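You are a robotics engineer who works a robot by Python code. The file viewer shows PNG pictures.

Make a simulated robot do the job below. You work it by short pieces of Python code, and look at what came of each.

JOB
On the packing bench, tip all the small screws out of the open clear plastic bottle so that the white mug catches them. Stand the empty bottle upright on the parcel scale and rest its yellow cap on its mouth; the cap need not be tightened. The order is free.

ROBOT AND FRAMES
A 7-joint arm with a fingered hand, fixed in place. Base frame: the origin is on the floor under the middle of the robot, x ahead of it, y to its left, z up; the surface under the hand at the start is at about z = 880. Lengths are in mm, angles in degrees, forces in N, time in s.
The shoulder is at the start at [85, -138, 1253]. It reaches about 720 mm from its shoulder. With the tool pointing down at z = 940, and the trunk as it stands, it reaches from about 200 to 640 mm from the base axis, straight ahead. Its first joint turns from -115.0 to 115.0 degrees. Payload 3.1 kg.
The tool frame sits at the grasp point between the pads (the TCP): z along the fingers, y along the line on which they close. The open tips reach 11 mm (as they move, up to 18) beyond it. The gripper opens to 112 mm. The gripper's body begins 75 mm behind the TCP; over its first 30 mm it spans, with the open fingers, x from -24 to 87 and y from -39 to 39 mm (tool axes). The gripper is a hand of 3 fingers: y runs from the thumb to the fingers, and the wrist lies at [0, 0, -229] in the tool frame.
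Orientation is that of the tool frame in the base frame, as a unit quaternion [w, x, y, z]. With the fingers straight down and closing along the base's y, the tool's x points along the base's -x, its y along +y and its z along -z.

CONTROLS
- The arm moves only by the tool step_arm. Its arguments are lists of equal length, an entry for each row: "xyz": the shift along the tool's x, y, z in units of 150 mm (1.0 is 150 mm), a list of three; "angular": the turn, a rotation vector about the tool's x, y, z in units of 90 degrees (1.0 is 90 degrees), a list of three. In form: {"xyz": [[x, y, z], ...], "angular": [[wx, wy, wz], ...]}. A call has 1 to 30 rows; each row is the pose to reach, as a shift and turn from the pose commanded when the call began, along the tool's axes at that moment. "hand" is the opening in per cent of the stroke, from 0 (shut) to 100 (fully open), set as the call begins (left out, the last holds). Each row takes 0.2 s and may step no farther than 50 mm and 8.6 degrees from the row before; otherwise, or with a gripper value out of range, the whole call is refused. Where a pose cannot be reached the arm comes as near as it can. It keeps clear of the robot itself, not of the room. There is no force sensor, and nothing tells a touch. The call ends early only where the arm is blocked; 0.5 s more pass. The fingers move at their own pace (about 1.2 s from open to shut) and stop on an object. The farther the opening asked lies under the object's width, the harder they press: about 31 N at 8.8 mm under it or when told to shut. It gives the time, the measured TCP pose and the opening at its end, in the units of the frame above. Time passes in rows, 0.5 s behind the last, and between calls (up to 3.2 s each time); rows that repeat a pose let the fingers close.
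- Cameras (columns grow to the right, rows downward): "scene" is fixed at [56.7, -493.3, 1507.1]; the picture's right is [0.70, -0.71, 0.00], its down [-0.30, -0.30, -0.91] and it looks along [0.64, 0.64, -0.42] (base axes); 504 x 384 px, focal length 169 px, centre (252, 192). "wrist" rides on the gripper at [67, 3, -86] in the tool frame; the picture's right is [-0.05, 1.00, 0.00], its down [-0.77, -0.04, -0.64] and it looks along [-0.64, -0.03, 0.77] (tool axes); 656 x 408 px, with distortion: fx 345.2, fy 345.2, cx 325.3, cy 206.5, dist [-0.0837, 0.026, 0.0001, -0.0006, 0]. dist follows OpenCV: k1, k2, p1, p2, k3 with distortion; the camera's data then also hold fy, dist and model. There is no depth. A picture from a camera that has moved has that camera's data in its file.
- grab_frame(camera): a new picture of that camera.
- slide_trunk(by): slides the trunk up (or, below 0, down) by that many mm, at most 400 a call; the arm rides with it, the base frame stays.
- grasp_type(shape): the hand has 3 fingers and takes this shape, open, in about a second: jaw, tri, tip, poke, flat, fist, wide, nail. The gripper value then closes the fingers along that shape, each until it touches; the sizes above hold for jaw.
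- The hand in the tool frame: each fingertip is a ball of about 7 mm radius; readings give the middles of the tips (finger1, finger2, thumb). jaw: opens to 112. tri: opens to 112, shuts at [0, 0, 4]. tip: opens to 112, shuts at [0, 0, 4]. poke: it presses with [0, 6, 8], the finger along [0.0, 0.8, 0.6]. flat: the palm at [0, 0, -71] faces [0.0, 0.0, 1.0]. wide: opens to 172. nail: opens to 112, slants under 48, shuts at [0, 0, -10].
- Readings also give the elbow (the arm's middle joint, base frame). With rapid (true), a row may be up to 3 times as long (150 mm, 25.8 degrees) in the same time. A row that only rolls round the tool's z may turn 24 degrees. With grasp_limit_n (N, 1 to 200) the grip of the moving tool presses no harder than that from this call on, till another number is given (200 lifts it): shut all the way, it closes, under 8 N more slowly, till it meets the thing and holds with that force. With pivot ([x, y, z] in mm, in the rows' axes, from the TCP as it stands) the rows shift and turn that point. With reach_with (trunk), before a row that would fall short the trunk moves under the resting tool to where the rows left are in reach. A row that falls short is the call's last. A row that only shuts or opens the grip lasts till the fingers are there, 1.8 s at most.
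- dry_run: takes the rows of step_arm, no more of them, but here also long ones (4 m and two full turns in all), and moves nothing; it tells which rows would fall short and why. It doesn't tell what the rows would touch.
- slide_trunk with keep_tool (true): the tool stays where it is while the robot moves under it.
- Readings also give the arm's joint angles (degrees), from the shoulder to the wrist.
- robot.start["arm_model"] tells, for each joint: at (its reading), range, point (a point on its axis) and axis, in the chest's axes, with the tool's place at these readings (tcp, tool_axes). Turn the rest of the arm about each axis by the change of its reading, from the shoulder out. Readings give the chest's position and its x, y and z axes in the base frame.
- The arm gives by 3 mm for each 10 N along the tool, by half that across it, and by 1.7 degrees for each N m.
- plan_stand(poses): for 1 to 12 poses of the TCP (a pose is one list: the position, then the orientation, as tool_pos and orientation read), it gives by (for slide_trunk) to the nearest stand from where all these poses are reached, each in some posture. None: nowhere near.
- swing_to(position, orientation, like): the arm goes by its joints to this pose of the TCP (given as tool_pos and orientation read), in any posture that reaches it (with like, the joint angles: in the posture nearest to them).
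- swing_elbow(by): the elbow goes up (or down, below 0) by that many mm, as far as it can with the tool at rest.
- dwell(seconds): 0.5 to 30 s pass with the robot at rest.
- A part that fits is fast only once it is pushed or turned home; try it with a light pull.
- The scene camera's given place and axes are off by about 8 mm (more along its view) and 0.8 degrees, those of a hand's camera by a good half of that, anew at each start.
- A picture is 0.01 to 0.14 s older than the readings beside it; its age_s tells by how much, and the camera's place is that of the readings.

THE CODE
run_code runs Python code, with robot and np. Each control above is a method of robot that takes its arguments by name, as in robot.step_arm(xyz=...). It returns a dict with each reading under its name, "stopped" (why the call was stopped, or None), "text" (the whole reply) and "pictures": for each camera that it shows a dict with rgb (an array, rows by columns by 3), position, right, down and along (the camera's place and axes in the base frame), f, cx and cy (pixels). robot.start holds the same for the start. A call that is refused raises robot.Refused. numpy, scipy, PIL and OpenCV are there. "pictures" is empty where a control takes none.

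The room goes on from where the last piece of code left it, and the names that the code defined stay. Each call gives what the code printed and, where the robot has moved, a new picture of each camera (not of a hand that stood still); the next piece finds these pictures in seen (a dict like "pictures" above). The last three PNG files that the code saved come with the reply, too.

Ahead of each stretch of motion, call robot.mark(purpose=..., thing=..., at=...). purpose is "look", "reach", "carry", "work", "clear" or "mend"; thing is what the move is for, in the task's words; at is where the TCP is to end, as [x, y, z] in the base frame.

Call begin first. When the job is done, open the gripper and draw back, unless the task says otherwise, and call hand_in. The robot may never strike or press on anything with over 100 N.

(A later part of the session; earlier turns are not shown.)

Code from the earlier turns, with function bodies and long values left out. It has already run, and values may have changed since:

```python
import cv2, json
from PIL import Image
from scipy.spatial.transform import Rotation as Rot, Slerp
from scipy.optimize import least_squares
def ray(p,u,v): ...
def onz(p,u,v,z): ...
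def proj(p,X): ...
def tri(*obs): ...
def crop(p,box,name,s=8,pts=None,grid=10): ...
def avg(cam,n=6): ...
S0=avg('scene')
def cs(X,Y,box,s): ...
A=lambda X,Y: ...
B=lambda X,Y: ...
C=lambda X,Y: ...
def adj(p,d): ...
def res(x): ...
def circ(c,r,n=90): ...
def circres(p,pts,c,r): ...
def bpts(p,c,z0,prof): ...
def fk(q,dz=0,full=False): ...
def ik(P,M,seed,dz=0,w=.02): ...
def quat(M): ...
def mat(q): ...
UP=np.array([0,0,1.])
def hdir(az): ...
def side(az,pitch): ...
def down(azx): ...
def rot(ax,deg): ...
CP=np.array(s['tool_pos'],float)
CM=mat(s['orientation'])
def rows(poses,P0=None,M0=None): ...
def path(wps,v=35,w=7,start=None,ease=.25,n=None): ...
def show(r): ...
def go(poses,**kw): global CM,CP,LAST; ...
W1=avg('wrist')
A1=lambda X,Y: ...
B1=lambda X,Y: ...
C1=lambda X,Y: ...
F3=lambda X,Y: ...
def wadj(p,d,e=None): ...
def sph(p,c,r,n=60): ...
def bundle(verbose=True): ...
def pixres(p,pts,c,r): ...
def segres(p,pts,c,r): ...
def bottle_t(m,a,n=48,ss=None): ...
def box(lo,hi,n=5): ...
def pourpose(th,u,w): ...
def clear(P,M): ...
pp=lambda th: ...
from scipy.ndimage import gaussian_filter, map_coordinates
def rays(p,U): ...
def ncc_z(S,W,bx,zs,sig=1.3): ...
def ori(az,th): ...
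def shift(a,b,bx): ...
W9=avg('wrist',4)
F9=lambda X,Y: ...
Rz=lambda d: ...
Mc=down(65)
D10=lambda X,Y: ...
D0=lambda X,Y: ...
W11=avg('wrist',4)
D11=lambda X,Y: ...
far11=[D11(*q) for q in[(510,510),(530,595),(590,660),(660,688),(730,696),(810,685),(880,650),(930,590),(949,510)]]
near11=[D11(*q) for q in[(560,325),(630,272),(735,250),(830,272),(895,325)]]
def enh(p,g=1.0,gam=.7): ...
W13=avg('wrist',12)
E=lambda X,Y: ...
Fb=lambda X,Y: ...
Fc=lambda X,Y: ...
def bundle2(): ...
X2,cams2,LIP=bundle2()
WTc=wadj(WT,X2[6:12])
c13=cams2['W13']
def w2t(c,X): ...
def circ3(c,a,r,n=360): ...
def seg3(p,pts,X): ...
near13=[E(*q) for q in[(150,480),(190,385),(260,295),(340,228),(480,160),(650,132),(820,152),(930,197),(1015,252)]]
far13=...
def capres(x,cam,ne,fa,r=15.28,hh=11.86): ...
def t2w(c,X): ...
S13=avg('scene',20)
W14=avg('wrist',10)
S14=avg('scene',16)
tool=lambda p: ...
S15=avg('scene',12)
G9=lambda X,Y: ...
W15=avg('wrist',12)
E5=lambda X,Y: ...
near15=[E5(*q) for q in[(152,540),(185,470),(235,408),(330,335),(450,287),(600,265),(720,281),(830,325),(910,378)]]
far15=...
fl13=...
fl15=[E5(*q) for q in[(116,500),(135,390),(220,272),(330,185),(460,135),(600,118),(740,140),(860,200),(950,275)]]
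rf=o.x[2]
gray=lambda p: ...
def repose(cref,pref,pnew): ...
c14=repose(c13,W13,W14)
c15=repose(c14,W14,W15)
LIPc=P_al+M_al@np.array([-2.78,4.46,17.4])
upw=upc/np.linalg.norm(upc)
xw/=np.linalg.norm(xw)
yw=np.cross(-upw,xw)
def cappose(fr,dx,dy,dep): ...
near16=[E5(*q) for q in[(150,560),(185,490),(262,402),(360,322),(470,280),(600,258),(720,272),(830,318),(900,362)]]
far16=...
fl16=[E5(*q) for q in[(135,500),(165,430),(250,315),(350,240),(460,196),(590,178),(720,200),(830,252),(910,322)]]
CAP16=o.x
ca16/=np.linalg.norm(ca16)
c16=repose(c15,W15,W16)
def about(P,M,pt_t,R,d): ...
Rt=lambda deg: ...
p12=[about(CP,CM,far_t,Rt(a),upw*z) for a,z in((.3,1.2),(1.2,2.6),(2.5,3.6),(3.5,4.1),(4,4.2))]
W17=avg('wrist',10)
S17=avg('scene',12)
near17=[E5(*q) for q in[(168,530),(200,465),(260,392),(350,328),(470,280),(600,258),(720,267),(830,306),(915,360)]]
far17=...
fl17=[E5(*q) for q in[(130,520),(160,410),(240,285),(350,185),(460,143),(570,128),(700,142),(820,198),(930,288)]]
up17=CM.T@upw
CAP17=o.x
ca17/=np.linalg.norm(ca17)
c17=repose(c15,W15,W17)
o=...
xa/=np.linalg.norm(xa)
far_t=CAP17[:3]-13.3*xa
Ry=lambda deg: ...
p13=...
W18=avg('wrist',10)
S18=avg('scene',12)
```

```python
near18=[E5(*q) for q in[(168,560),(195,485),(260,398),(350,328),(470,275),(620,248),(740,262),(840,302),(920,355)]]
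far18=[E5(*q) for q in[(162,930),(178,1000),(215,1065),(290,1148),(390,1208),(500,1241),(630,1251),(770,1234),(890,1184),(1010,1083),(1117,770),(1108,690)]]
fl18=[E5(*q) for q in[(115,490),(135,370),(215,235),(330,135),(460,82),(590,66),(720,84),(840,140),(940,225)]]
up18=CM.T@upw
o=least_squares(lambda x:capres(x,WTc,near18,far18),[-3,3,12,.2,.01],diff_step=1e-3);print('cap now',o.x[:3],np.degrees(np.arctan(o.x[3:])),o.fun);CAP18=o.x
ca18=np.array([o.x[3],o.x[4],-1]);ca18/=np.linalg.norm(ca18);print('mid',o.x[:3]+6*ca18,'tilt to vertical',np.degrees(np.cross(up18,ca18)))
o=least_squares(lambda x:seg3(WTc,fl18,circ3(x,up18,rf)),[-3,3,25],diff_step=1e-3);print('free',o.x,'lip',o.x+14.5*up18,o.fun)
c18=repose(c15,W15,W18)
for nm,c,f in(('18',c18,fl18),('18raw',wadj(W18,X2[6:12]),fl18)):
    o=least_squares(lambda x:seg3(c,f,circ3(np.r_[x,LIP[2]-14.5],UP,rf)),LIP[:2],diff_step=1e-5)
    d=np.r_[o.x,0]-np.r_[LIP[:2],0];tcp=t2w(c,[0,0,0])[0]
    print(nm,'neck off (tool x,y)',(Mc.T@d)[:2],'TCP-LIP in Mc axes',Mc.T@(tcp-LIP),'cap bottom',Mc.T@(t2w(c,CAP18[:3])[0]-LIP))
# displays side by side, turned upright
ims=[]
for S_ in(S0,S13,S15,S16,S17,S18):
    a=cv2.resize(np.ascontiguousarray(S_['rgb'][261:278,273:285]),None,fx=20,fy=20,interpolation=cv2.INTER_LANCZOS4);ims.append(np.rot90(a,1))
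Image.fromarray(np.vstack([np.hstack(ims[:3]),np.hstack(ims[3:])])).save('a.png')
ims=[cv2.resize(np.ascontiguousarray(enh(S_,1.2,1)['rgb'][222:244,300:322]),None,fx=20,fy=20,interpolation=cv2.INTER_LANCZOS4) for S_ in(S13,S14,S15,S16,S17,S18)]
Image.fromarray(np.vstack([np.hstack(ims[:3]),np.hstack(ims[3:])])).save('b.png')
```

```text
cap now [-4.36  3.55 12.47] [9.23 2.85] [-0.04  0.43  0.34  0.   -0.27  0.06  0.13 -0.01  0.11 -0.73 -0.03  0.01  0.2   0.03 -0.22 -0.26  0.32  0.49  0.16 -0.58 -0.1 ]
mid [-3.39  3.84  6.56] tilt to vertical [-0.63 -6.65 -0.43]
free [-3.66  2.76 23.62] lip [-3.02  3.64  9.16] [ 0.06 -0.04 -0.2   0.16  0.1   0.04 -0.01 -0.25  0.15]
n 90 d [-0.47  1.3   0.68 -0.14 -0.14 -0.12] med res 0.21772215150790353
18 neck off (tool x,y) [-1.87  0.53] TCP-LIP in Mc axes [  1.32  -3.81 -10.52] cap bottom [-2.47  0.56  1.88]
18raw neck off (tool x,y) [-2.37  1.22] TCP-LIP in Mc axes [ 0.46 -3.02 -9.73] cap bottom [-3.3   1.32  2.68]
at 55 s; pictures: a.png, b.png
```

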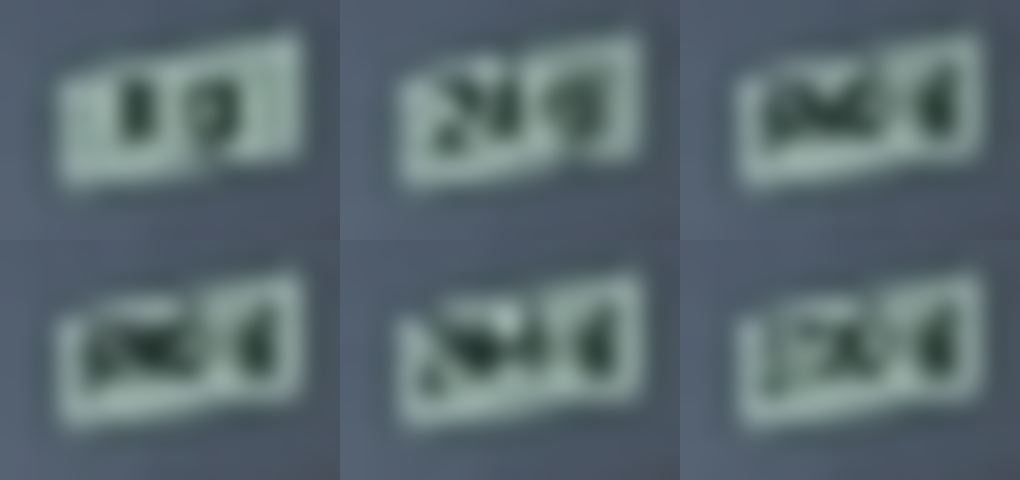

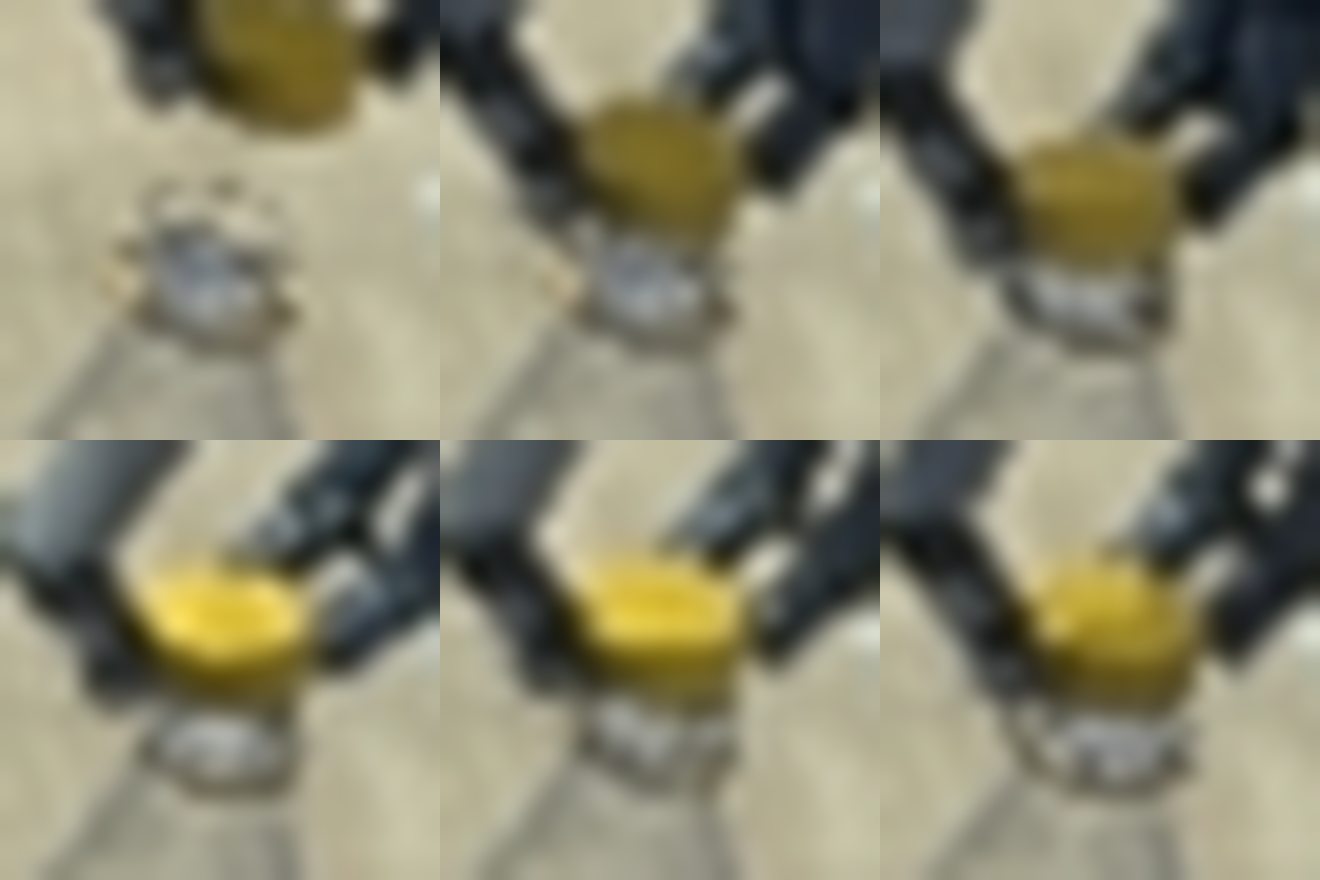

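```python
def detail(p,box=(296,132,396,240),s=6):
    x0,y0,x1,y1=box;g=p['rgb'].astype(float)[...,:2].mean(2);l=np.log(g+5)
    d=gaussian_filter(l,.7)-gaussian_filter(l,2.5)
    a=cv2.resize(d[y0:y1,x0:x1],None,fx=s,fy=s,interpolation=cv2.INTER_CUBIC)
    a=np.clip(128+a*2200,0,255).astype(np.uint8);a=np.dstack([a]*3).copy()
    for y in range(140,240,10):
        Y=int((y-y0+.5)*s);cv2.line(a,(0,Y),(10,Y),(255,0,0),1);cv2.putText(a,str(y),(12,Y+4),0,.4,(255,0,0),1)
    return a
W18=avg('wrist',24)
ims=[detail(p) for p in(W11,W13,W15,W16,W17,W18)]
Image.fromarray(np.vstack([np.hstack(ims[:3]),np.hstack(ims[3:])])).save('a.png')
ims=[cv2.resize(np.ascontiguousarray(enh(p,1.3,.9)['rgb'][120:240,296:396]),None,fx=6,fy=6,interpolation=cv2.INTER_CUBIC) for p in(W11,W14,W15,W16,W17,W18)]
Image.fromarray(np.vstack([np.hstack(ims[:3]),np.hstack(ims[3:])])).save('b.png')
```

```text
at 55 s; pictures: a.png, b.png
```

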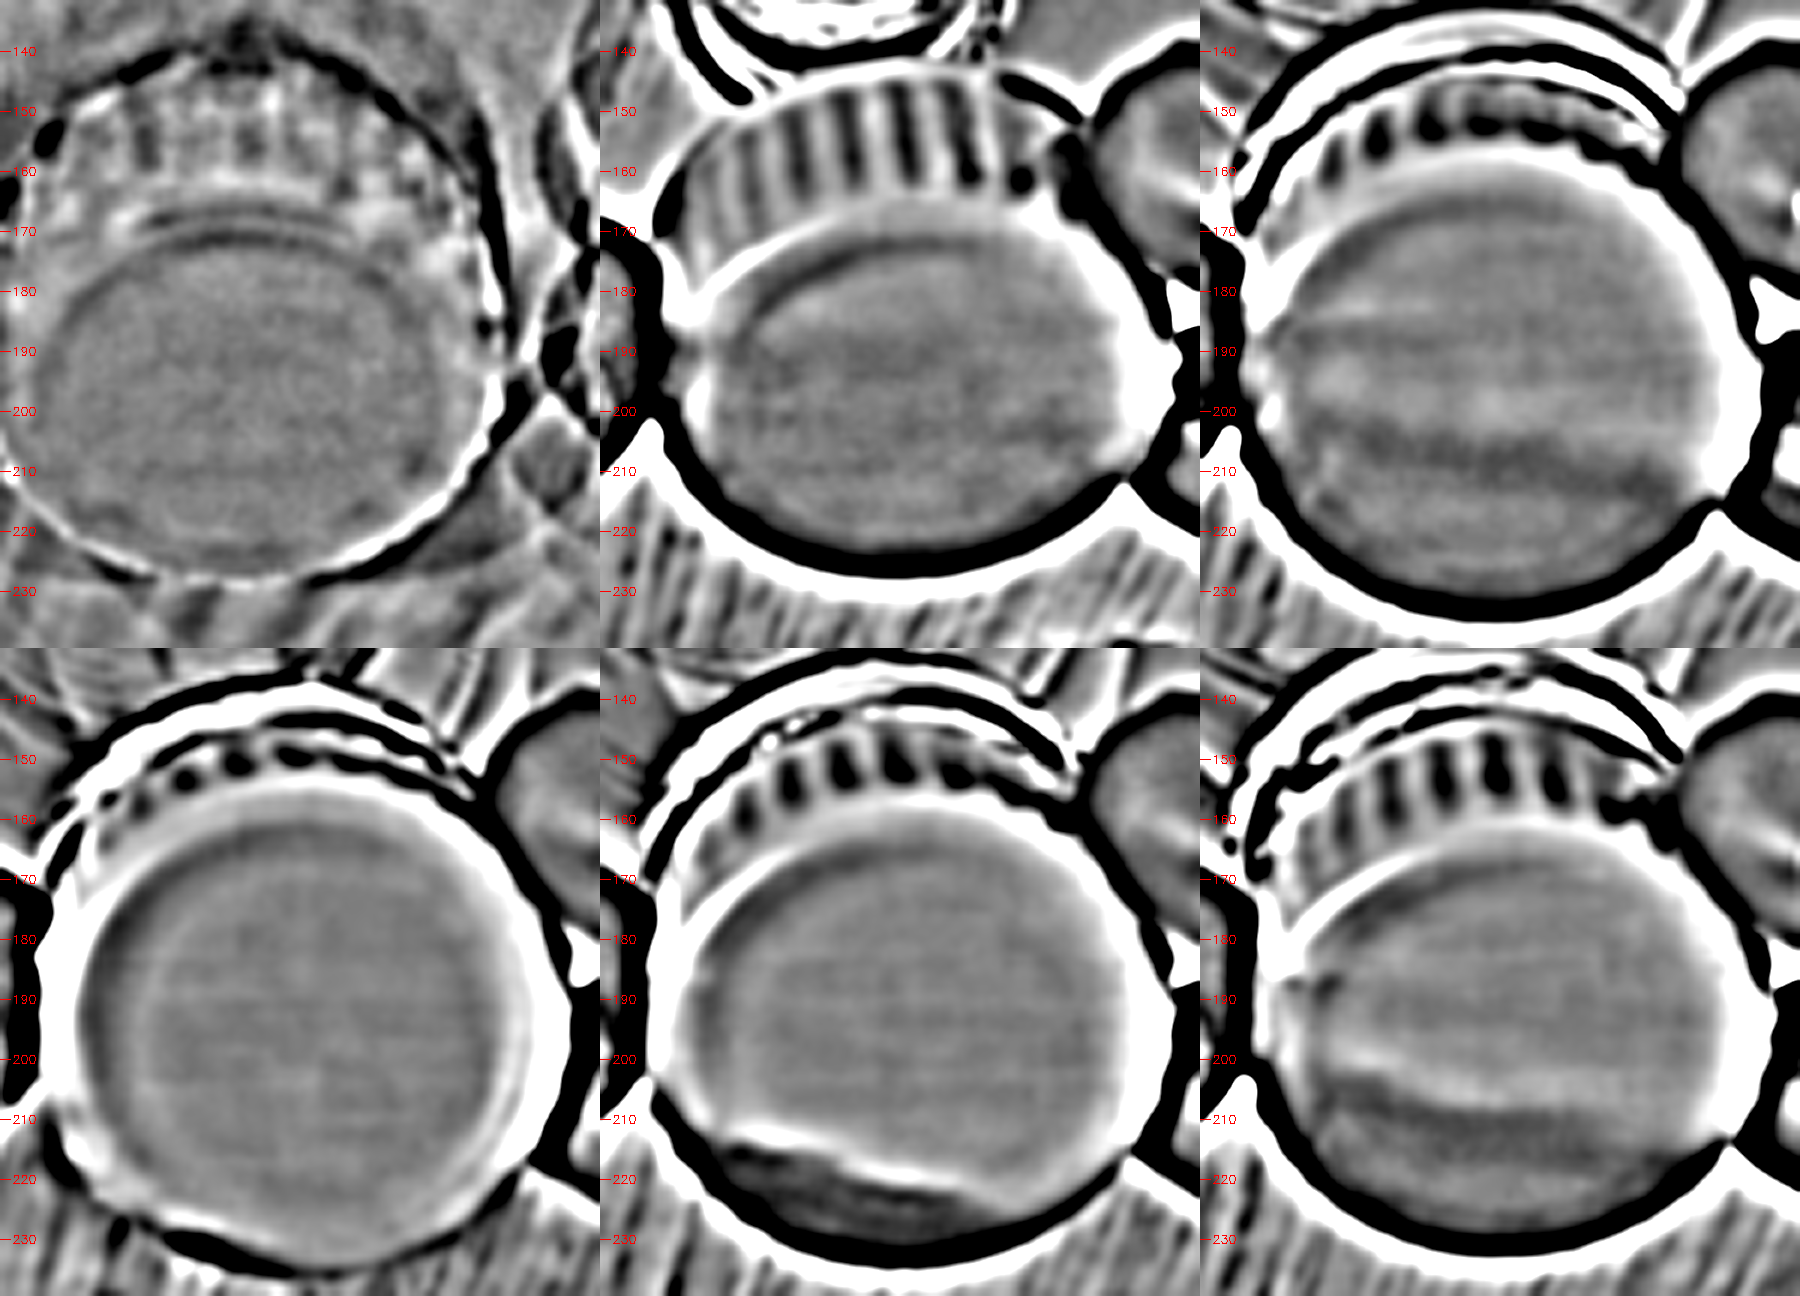

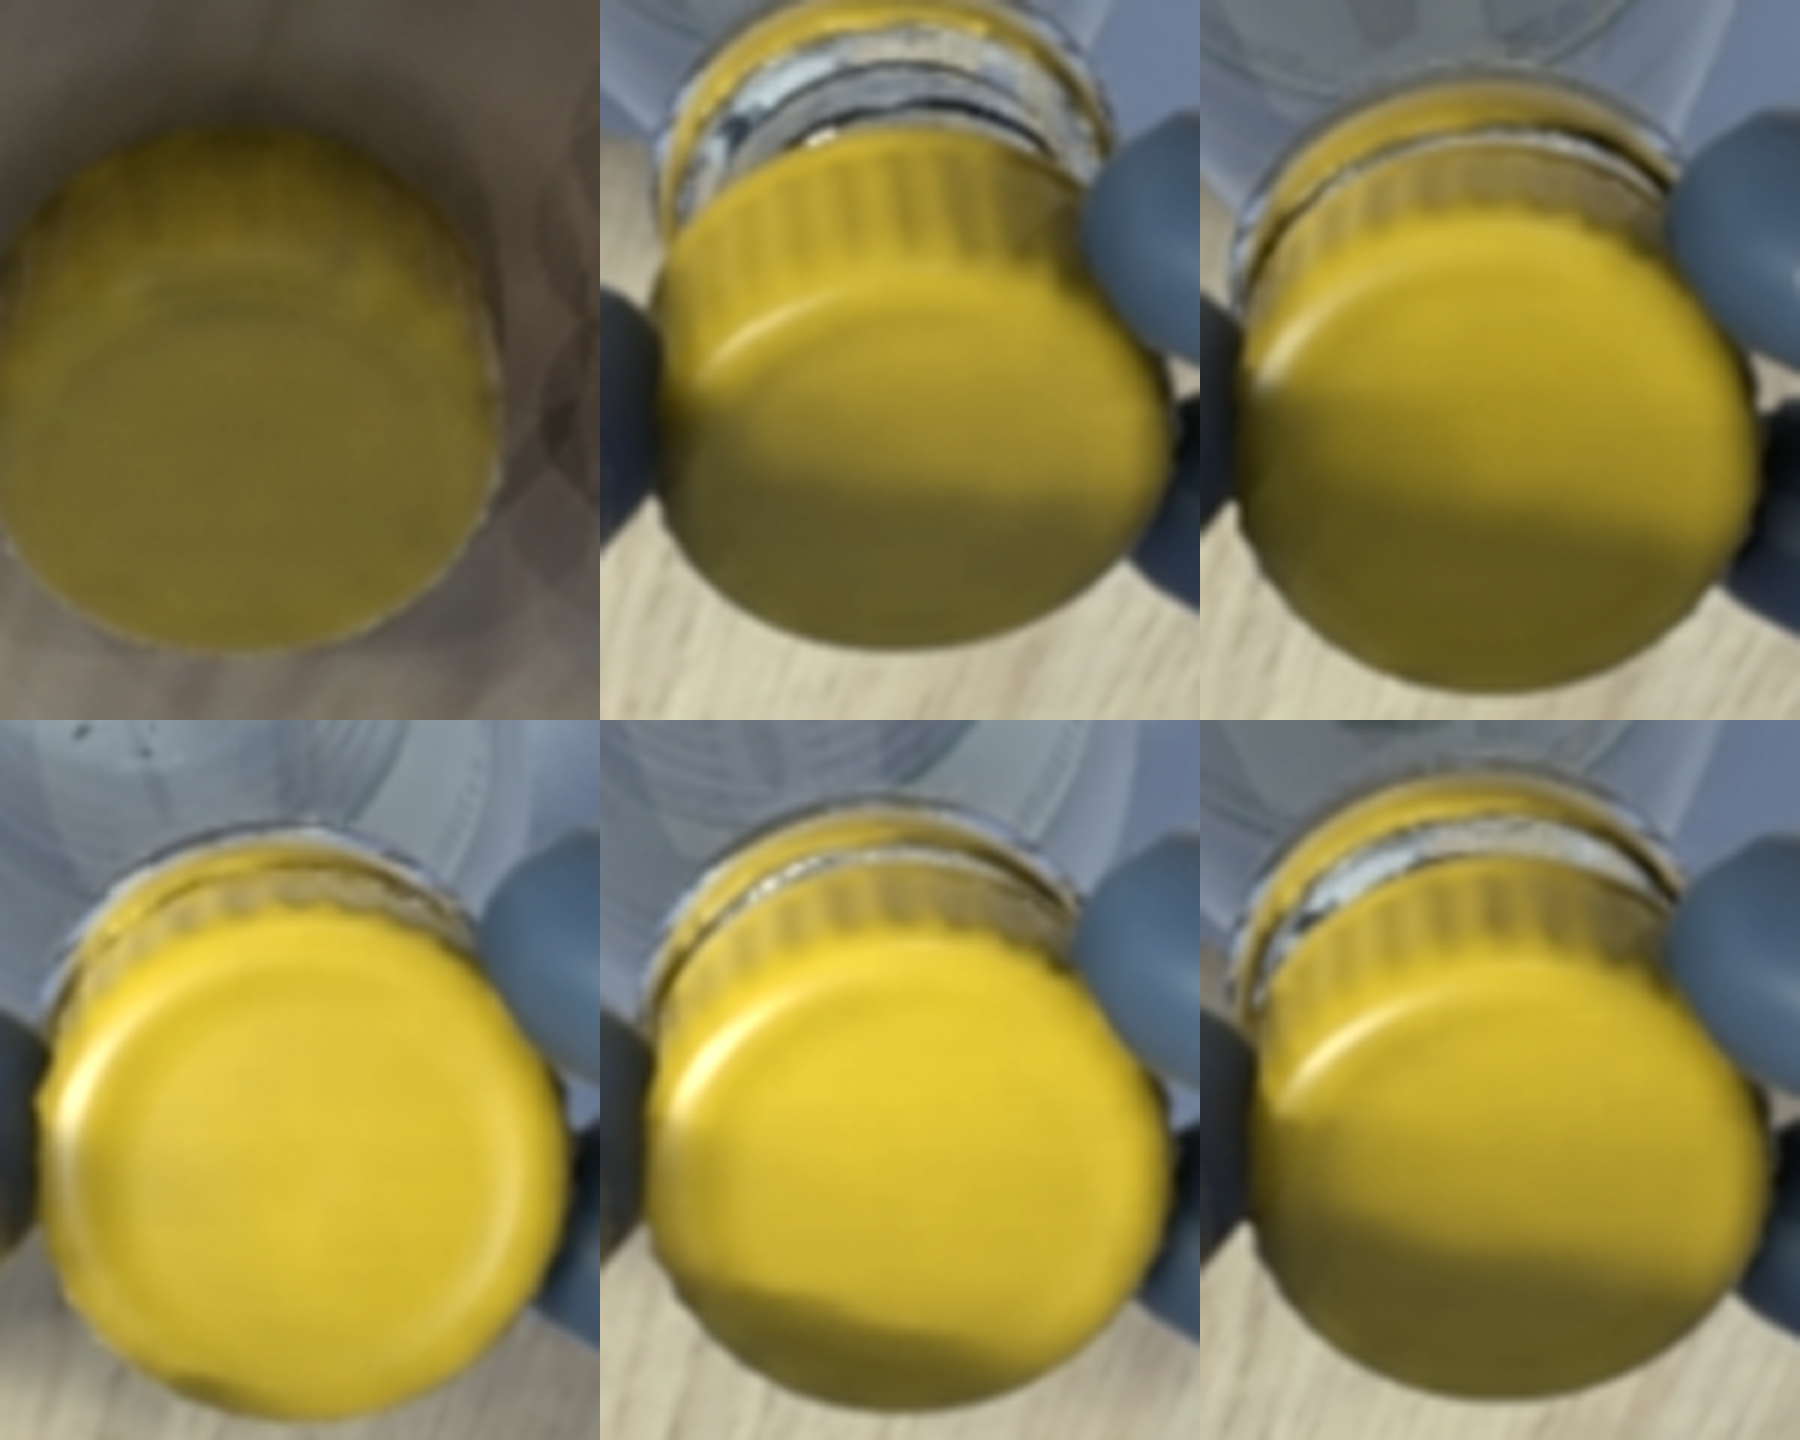

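```python
from scipy.spatial import ConvexHull
Dd=lambda X,Y,i:cs(X-600*(i%3),Y-648*(i//3),(296,132),6)
inner={'11':[Dd(*q,0) for q in[(70,312),(150,255),(240,235),(330,248),(410,300),(440,390)]],
'13':[Dd(*q,1) for q in[(752,320),(800,278),(860,250),(920,243),(980,250)]],
'15':[Dd(*q,2) for q in[(1305,285),(1360,237),(1430,211),(1500,205),(1570,213)]],
'16':[Dd(*q,3) for q in[(90,1010),(120,915),(200,850),(300,829),(400,852),(470,915),(500,1010)]],
'17':[Dd(*q,4) for q in[(698,1000),(735,920),(810,868),(900,849),(980,857)]],
'18':[Dd(*q,5) for q in[(1345,925),(1410,887),(1490,867),(1560,868)]]}
NE={'11':near11,'13':near13,'15':near15,'16':near16,'17':near17,'18':near18};FA={'11':far11,'13':far13,'15':far15,'16':far16,'17':far17,'18':far18}
def capmodel(c,a,R,Hc,rho):
    return np.vstack([circ3(c+a*(Hc-rho+rho*np.sin(t)),a,R-rho+rho*np.cos(t),90) for t in np.linspace(0,np.pi/2,7)]+[circ3(c,a,R,90)])
def hullres(uv,pts):
    eq=ConvexHull(uv).equations;return (np.array(pts)@eq[:,:2].T+eq[:,2]).max(1)
ks=list(NE);axv=lambda p:np.array([np.tan(np.radians(p[3])),np.tan(np.radians(p[4])),-1])/np.linalg.norm([np.tan(np.radians(p[3])),np.tan(np.radians(p[4])),1])
def f(x):
    Hc,rho,ri=x[:3];r=[[(rho-2.5)/1,(Hc-13)/1]]
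    for k,p in zip(ks,x[3:].reshape(-1,5)):
        a=axv(p);uv=proj(WTc,capmodel(p[:3],a,15.28,Hc,rho));w=.6 if k=='11' else .3
        r+=[hullres(uv,NE[k])/w,hullres(uv,FA[k])/.3,seg3(WTc,inner[k],circ3(p[:3]+a*Hc,a,ri))/.5]
        if k=='11':r.append(p[3:]/.4)
    return np.concatenate(r)
x0=np.r_[13,2.5,11.5,[-2.5,0.1,13.5,.1,.1],[-3.2,3.7,13.9,.1,2.7],[-4.6,2.7,11.7,14,3],[-4,3,10.4,18,3],[-4.2,3.1,11.4,14,3],[-4.3,3.5,12.4,9,3]]
o=least_squares(f,x0,loss='soft_l1',diff_step=1e-3);print(o.x[:3],o.cost,len(o.fun));CF=dict(zip(ks,o.x[3:].reshape(-1,5)));CSH=o.x[:3]
CW={'13':c13,'15':c15,'16':c16,'17':c17,'18':c18};FL={'13':fl13,'15':fl15,'16':fl16,'17':fl17,'18':fl18}
for k in ks:
    p=CF[k];print(k,p)
    if k in CW:
        c=CW[k];b=t2w(c,p[:3])[0];a=t2w(c,p[:3]+axv(p))[0]-b
        oo=least_squares(lambda x:seg3(c,FL[k],circ3(np.r_[x,LIP[2]-14.5],UP,rf)),LIP[:2],diff_step=1e-5)
        d=Mc.T@(b-np.r_[oo.x,LIP[2]]);am=Mc.T@a;print('   cap-neck',d,'tilt x,y',np.degrees(np.arcsin(am[:2])),'far/near depth',round(d[2]-13.3*am[0],1),round(d[2]+13.3*am[0],1))
```

```text
[13.67  2.2  11.77] 90.09206954127615 152
11 [-3.11  0.09 14.12 -0.36  0.  ]
13 [-3.03  3.72 14.13 -2.82  3.02]
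   cap-neck [ -4.08   2.94 -30.91] tilt x,y [-2.69  3.21] far/near depth -30.3 -31.5
15 [-4.73  2.88 11.78 13.95  1.89]
   cap-neck [-0.34 -0.34  4.27] tilt x,y [14.42 -1.22] far/near depth 1.0 7.6
16 [-4.09  3.26 10.1  18.37  1.09]
   cap-neck [ 1.39 -0.23  1.84] tilt x,y [ 6.01 -2.85] far/near depth 0.5 3.2
17 [-4.35  3.47 11.48 13.6   1.73]
   cap-neck [ 0.51 -0.2   2.25] tilt x,y [ 5.39 -2.04] far/near depth 1.0 3.5
18 [-4.29  3.62 12.58  8.33  1.88]
   cap-neck [-0.52  0.11  1.98] tilt x,y [ 5.76 -1.85] far/near depth 0.6 3.3
at 55 s; pictures: none, as the robot has not moved
```

```python
def rim_t(p,sgn):
    a=axv(p);xa=np.array([1,0,0.])-a*a[0];xa/=np.linalg.norm(xa);return p[:3]+sgn*13.3*xa
near_t=rim_t(CF['18'],1)
p14=[about(CP,CM,near_t,Rt(a),upw*z) for a,z in((1.2,.1),(3.5,.2),(6.2,.3),(8.7,.3),(10.3,.3),(11,.3))]
t=robot.dry_run(**rows(p14))['text'];print(t)
if t.startswith('every'):
    robot.mark(purpose='mend',thing='yellow cap, caught on the lip',at=p14[-1][0].tolist())
    r=go(p14)
    W19=avg('wrist',16);S19=avg('scene',14)
    print(shift(S13,S19,(298,238,318,247)))
    crop(enh(tool(W19),1.3,.9),(290,105,400,242),'a.png',11)
    crop(enh(S19,1.1,1),(270,215,335,290),'b.png',14,grid=5)
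    Image.fromarray(detail(W19)).save('c.png')
```

```text
every row is in reach
fingertips at the last pose, as now bent (base frame): [[566.0, -289.0, 1125.0], [561.0, -308.0, 1128.0], [530.0, -283.0, 1125.0]]
{'t': 56.7, 'stopped': None, 'tool_pos': [546.4, -289.1, 1129.6], 'orientation': [0.066, 0.838, 0.539, -0.046], 'grip_width': 25.2, 'fingertips': [[10.2, 19.1, 2.6], [-10.3, 22.1, 3.8], [-0.4, -17.0, 2.9]], 'joint angles': [27.6, -0.1, 43.1, 71.9, -9.5, 61.2, 1.4], 'chest position': [2.7, -1.0, 1272.5]}
err [1.31 1.61 0.21] [-0.12  0.17  0.13]
[0.15 0.07 0.99]
at 57 s; pictures: scene, wrist, a.png, b.png, c.png
```

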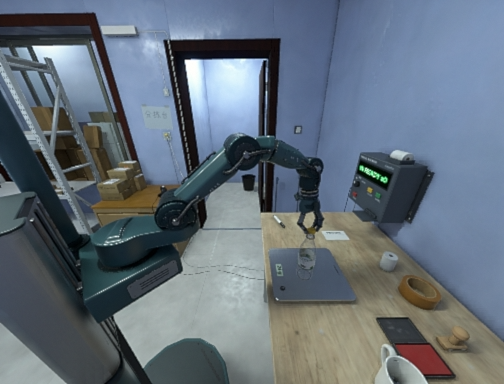

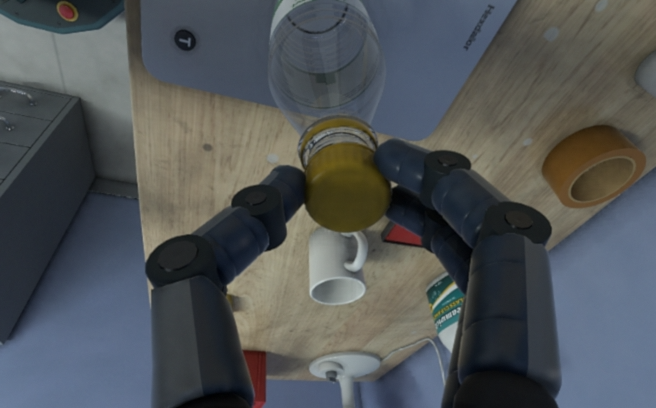

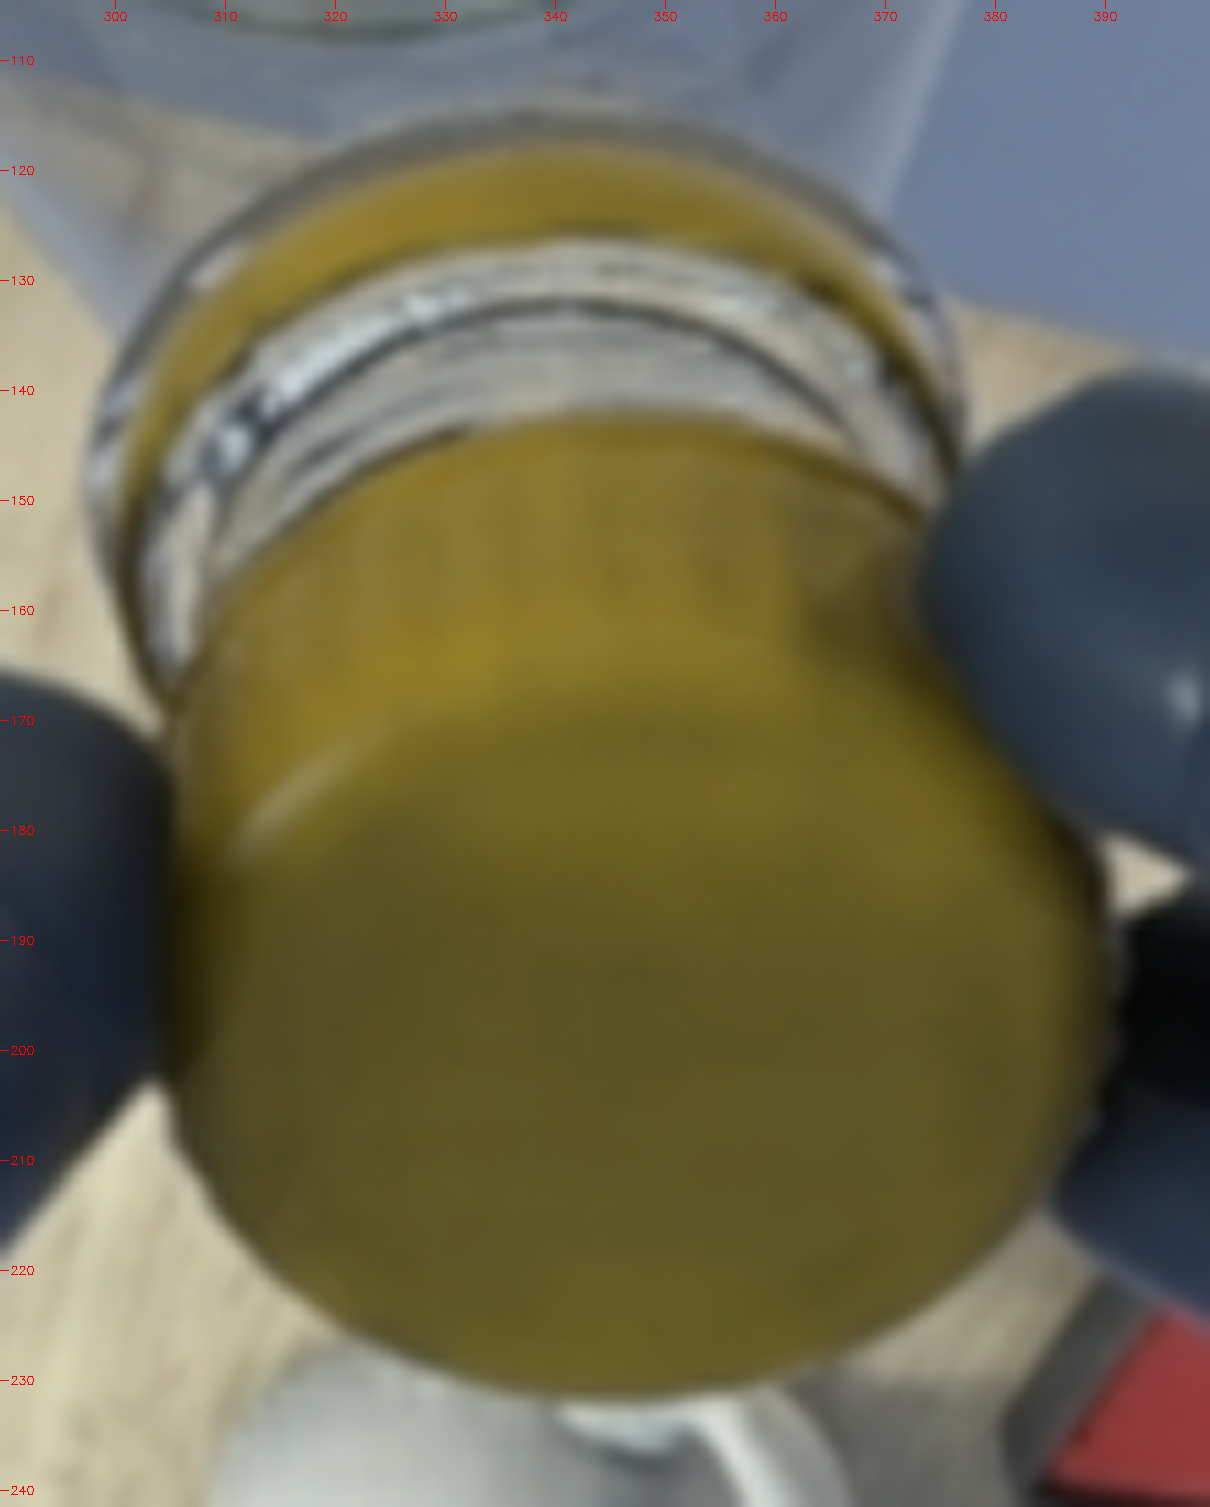

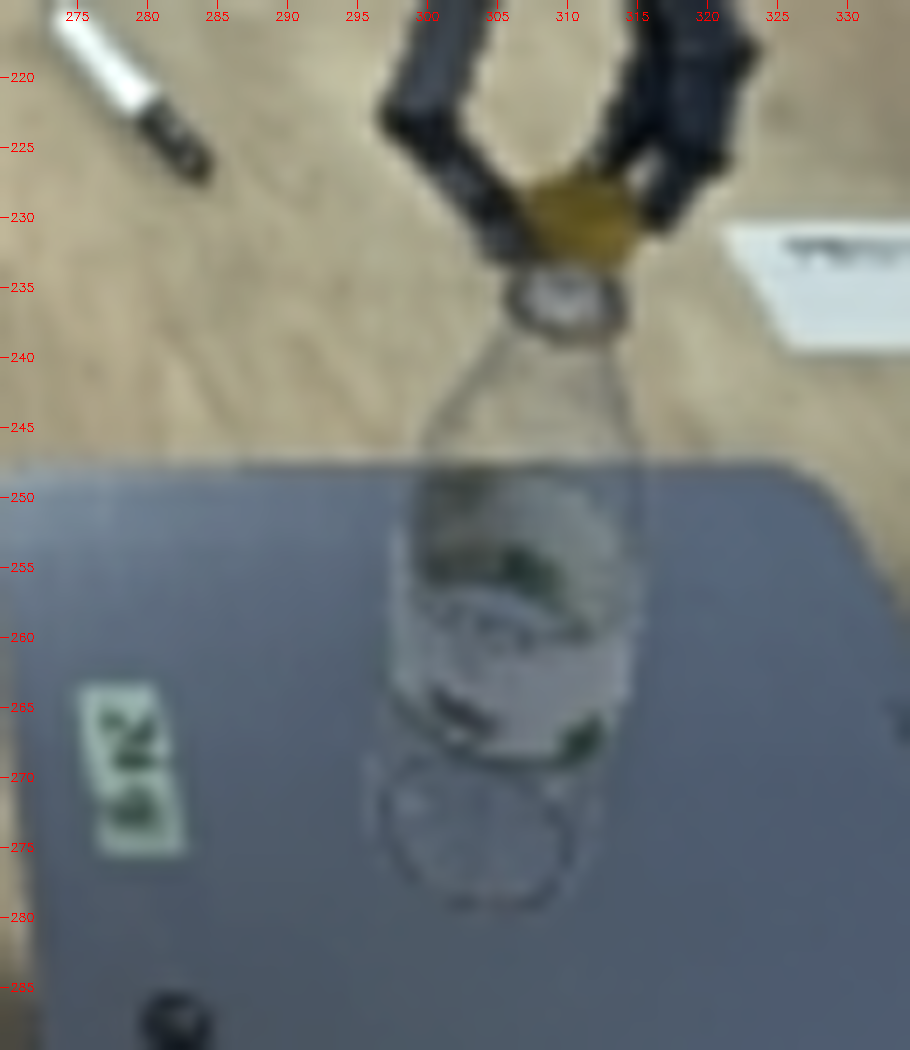

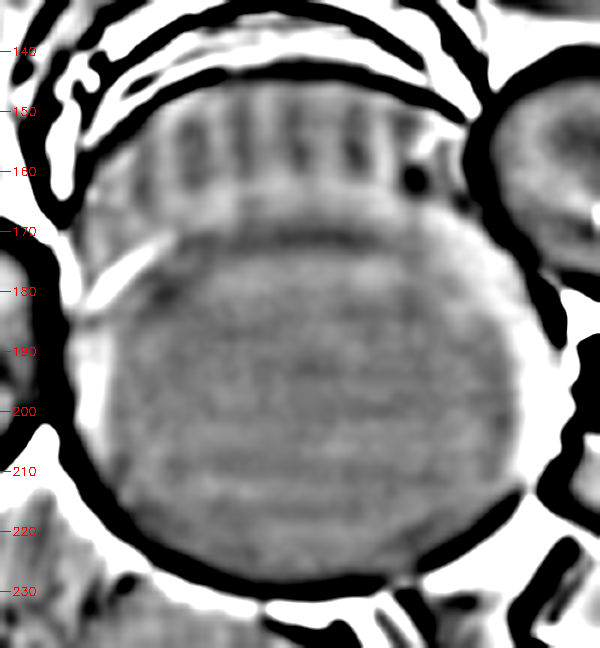

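```python
E9=lambda X,Y:cs(X,Y,(290,105),11)
near19=[E9(*q) for q in[(172,700),(200,625),(260,545),(350,478),(470,430),(620,410),(740,424),(840,466),(920,518)]]
far19=[E9(*q) for q in[(165,1110),(190,1175),(235,1248),(310,1318),(400,1367),(500,1393),(620,1401),(770,1385),(890,1335),(1010,1238),(1118,935),(1108,855)]]
in19=[Dd(*q,0) for q in[(160,295),(200,258),(250,242),(310,237),(370,245)]]
fl19=[E9(*q) for q in[(82,480),(105,370),(180,255),(290,172),(420,120),(560,104),(700,122),(830,190),(920,275),(965,400)]]
def fitcap(ne,fa,inn,p0):
    Hc,rho,ri=CSH
    def f(p):
        a=axv(p);uv=proj(WTc,capmodel(p[:3],a,15.28,Hc,rho))
        return np.r_[hullres(uv,ne)/.3,hullres(uv,fa)/.3,seg3(WTc,inn,circ3(p[:3]+a*Hc,a,ri))/.5]
    o=least_squares(f,p0,loss='soft_l1',diff_step=1e-3);return o.x,o.cost
p19,cst=fitcap(near19,far19,in19,[-4,3.6,13.3,3,2]);print(p19,cst)
up19=CM.T@upw
o=least_squares(lambda x:seg3(WTc,fl19,circ3(x,up19,rf)),[-3,3,25],diff_step=1e-3);print('free flange',o.x,'lip',o.x+14.5*up19,'predicted lip',CM.T@(LIPc-CP),o.fun)
c19=repose(c14,W14,W19)
for c in(c19,wadj(W19,X2[6:12])):
    b=t2w(c,p19[:3])[0];a=t2w(c,p19[:3]+axv(p19))[0]-b
    oo=least_squares(lambda x:seg3(c,fl19,circ3(np.r_[x,LIP[2]-14.5],UP,rf)),LIP[:2],diff_step=1e-5)
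    d=Mc.T@(b-np.r_[oo.x,LIP[2]]);am=Mc.T@a;print('neck',(Mc.T@np.r_[oo.x-LIP[:2],0])[:2],'cap-neck',d,'tilt x,y',np.degrees(np.arcsin(am[:2])),'far/near depth',round(d[2]-13.3*am[0],1),round(d[2]+13.3*am[0],1))
lp=w2t(c19,np.r_[least_squares(lambda x:seg3(c19,fl19,circ3(np.r_[x,LIP[2]-14.5],UP,rf)),LIP[:2],diff_step=1e-5).x,LIP[2]])[0];print(lp)
crop(enh(tool(W19),1.3,.9),(290,105,400,242),'a.png',11,proj(WTc,np.vstack([circ3(p19[:3],axv(p19),15.28,90),circ3(lp,up19,12.6,90),circ3(lp-14.5*up19,up19,rf,90)])))
```

```text
[-3.72  3.57 12.85  3.38  2.5 ] 17.770772767476718
free flange [ 0.08  1.54 29.07] lip [-2.05  2.4  14.75] predicted lip [-0.97  2.76 14.58] [-0.07 -0.02  0.09  0.01  0.06 -0.03  0.13 -0.37  0.14  0.07]
n 71 d [ 0.23  0.64 -1.35  0.19  0.1   0.03] med res 0.158474826435409
neck [ 2.22 -0.43] cap-neck [-2.33  1.2  -0.55] tilt x,y [11.95 -1.02] far/near depth -3.3 2.2
neck [0.38 0.03] cap-neck [-1.38  1.04 -2.13] tilt x,y [12.08 -1.18] far/near depth -4.9 0.7
[-1.32  2.37 12.97]
at 57 s; pictures: a.png
```

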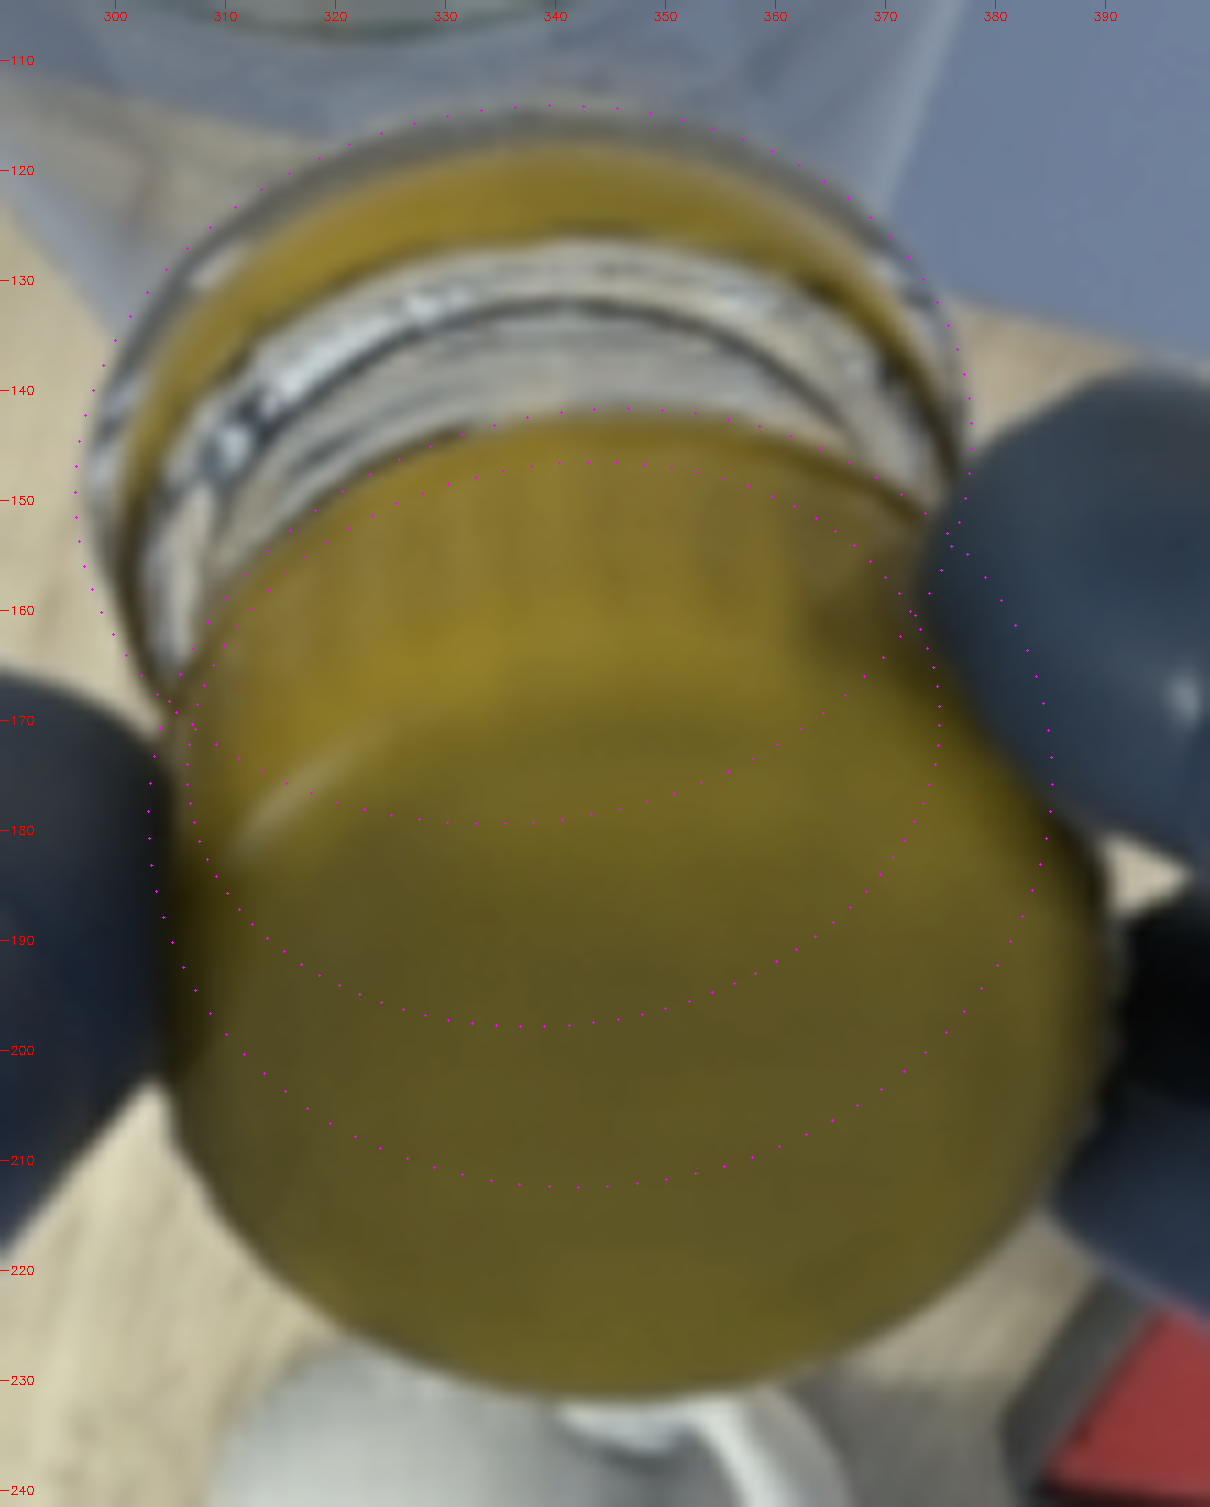

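```python
p15=[(CP+xw*x+yw*y-upw*z,CM) for x,y,z in((.6,-.6,0),(1.0,-1.0,.6),(1.0,-1.0,1.7),(.4,-1.0,2.1),(-.7,-1.0,2.1),(-1.4,-1.0,2.1))]
robot.mark(purpose='mend',thing='yellow cap, hook it on the neck',at=p15[-1][0].tolist())
r=go(p15)
W20=avg('wrist',16);S20=avg('scene',14)
print(shift(S13,S20,(298,238,318,247)),'flange',shift(W19,W20,(305,110,372,132)),'cap',shift(W19,W20,(312,205,380,236)),'T',shift(W19,W20,(168,25,202,58)))
print('expected flange shift',proj(WTc,CM.T@(LIPc-14.5*upw+16*xw-CP))-proj(WTc,CM.T@(LIPc-14.5*upw+16*xw-p14[-1][0])))
crop(enh(tool(W20),1.3,.9),(290,105,400,242),'a.png',11)
crop(enh(S20,1.1,1),(270,215,335,290),'b.png',14,grid=5)
```

```text
{'t': 58.1, 'stopped': None, 'tool_pos': [543.7, -290.0, 1126.2], 'orientation': [0.066, 0.838, 0.539, -0.046], 'grip_width': 25.2, 'fingertips': [[10.2, 19.1, 2.6], [-10.3, 22.1, 3.8], [-0.4, -17.0, 2.9]], 'joint angles': [27.6, 0.0, 43.1, 72.5, -9.5, 60.5, 1.4], 'chest position': [2.5, -1.1, 1272.5]}
err [ 0.1   1.56 -1.09] [-0.12  0.17  0.13]
[0.19 0.04 0.99] flange [3.76 0.92 0.93] cap [ 0.38 -0.15  0.99] T [-1.07 -1.58  1.  ]
expected flange shift [[ 3.28 -0.38]]
at 58 s; pictures: scene, wrist, a.png, b.png
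```

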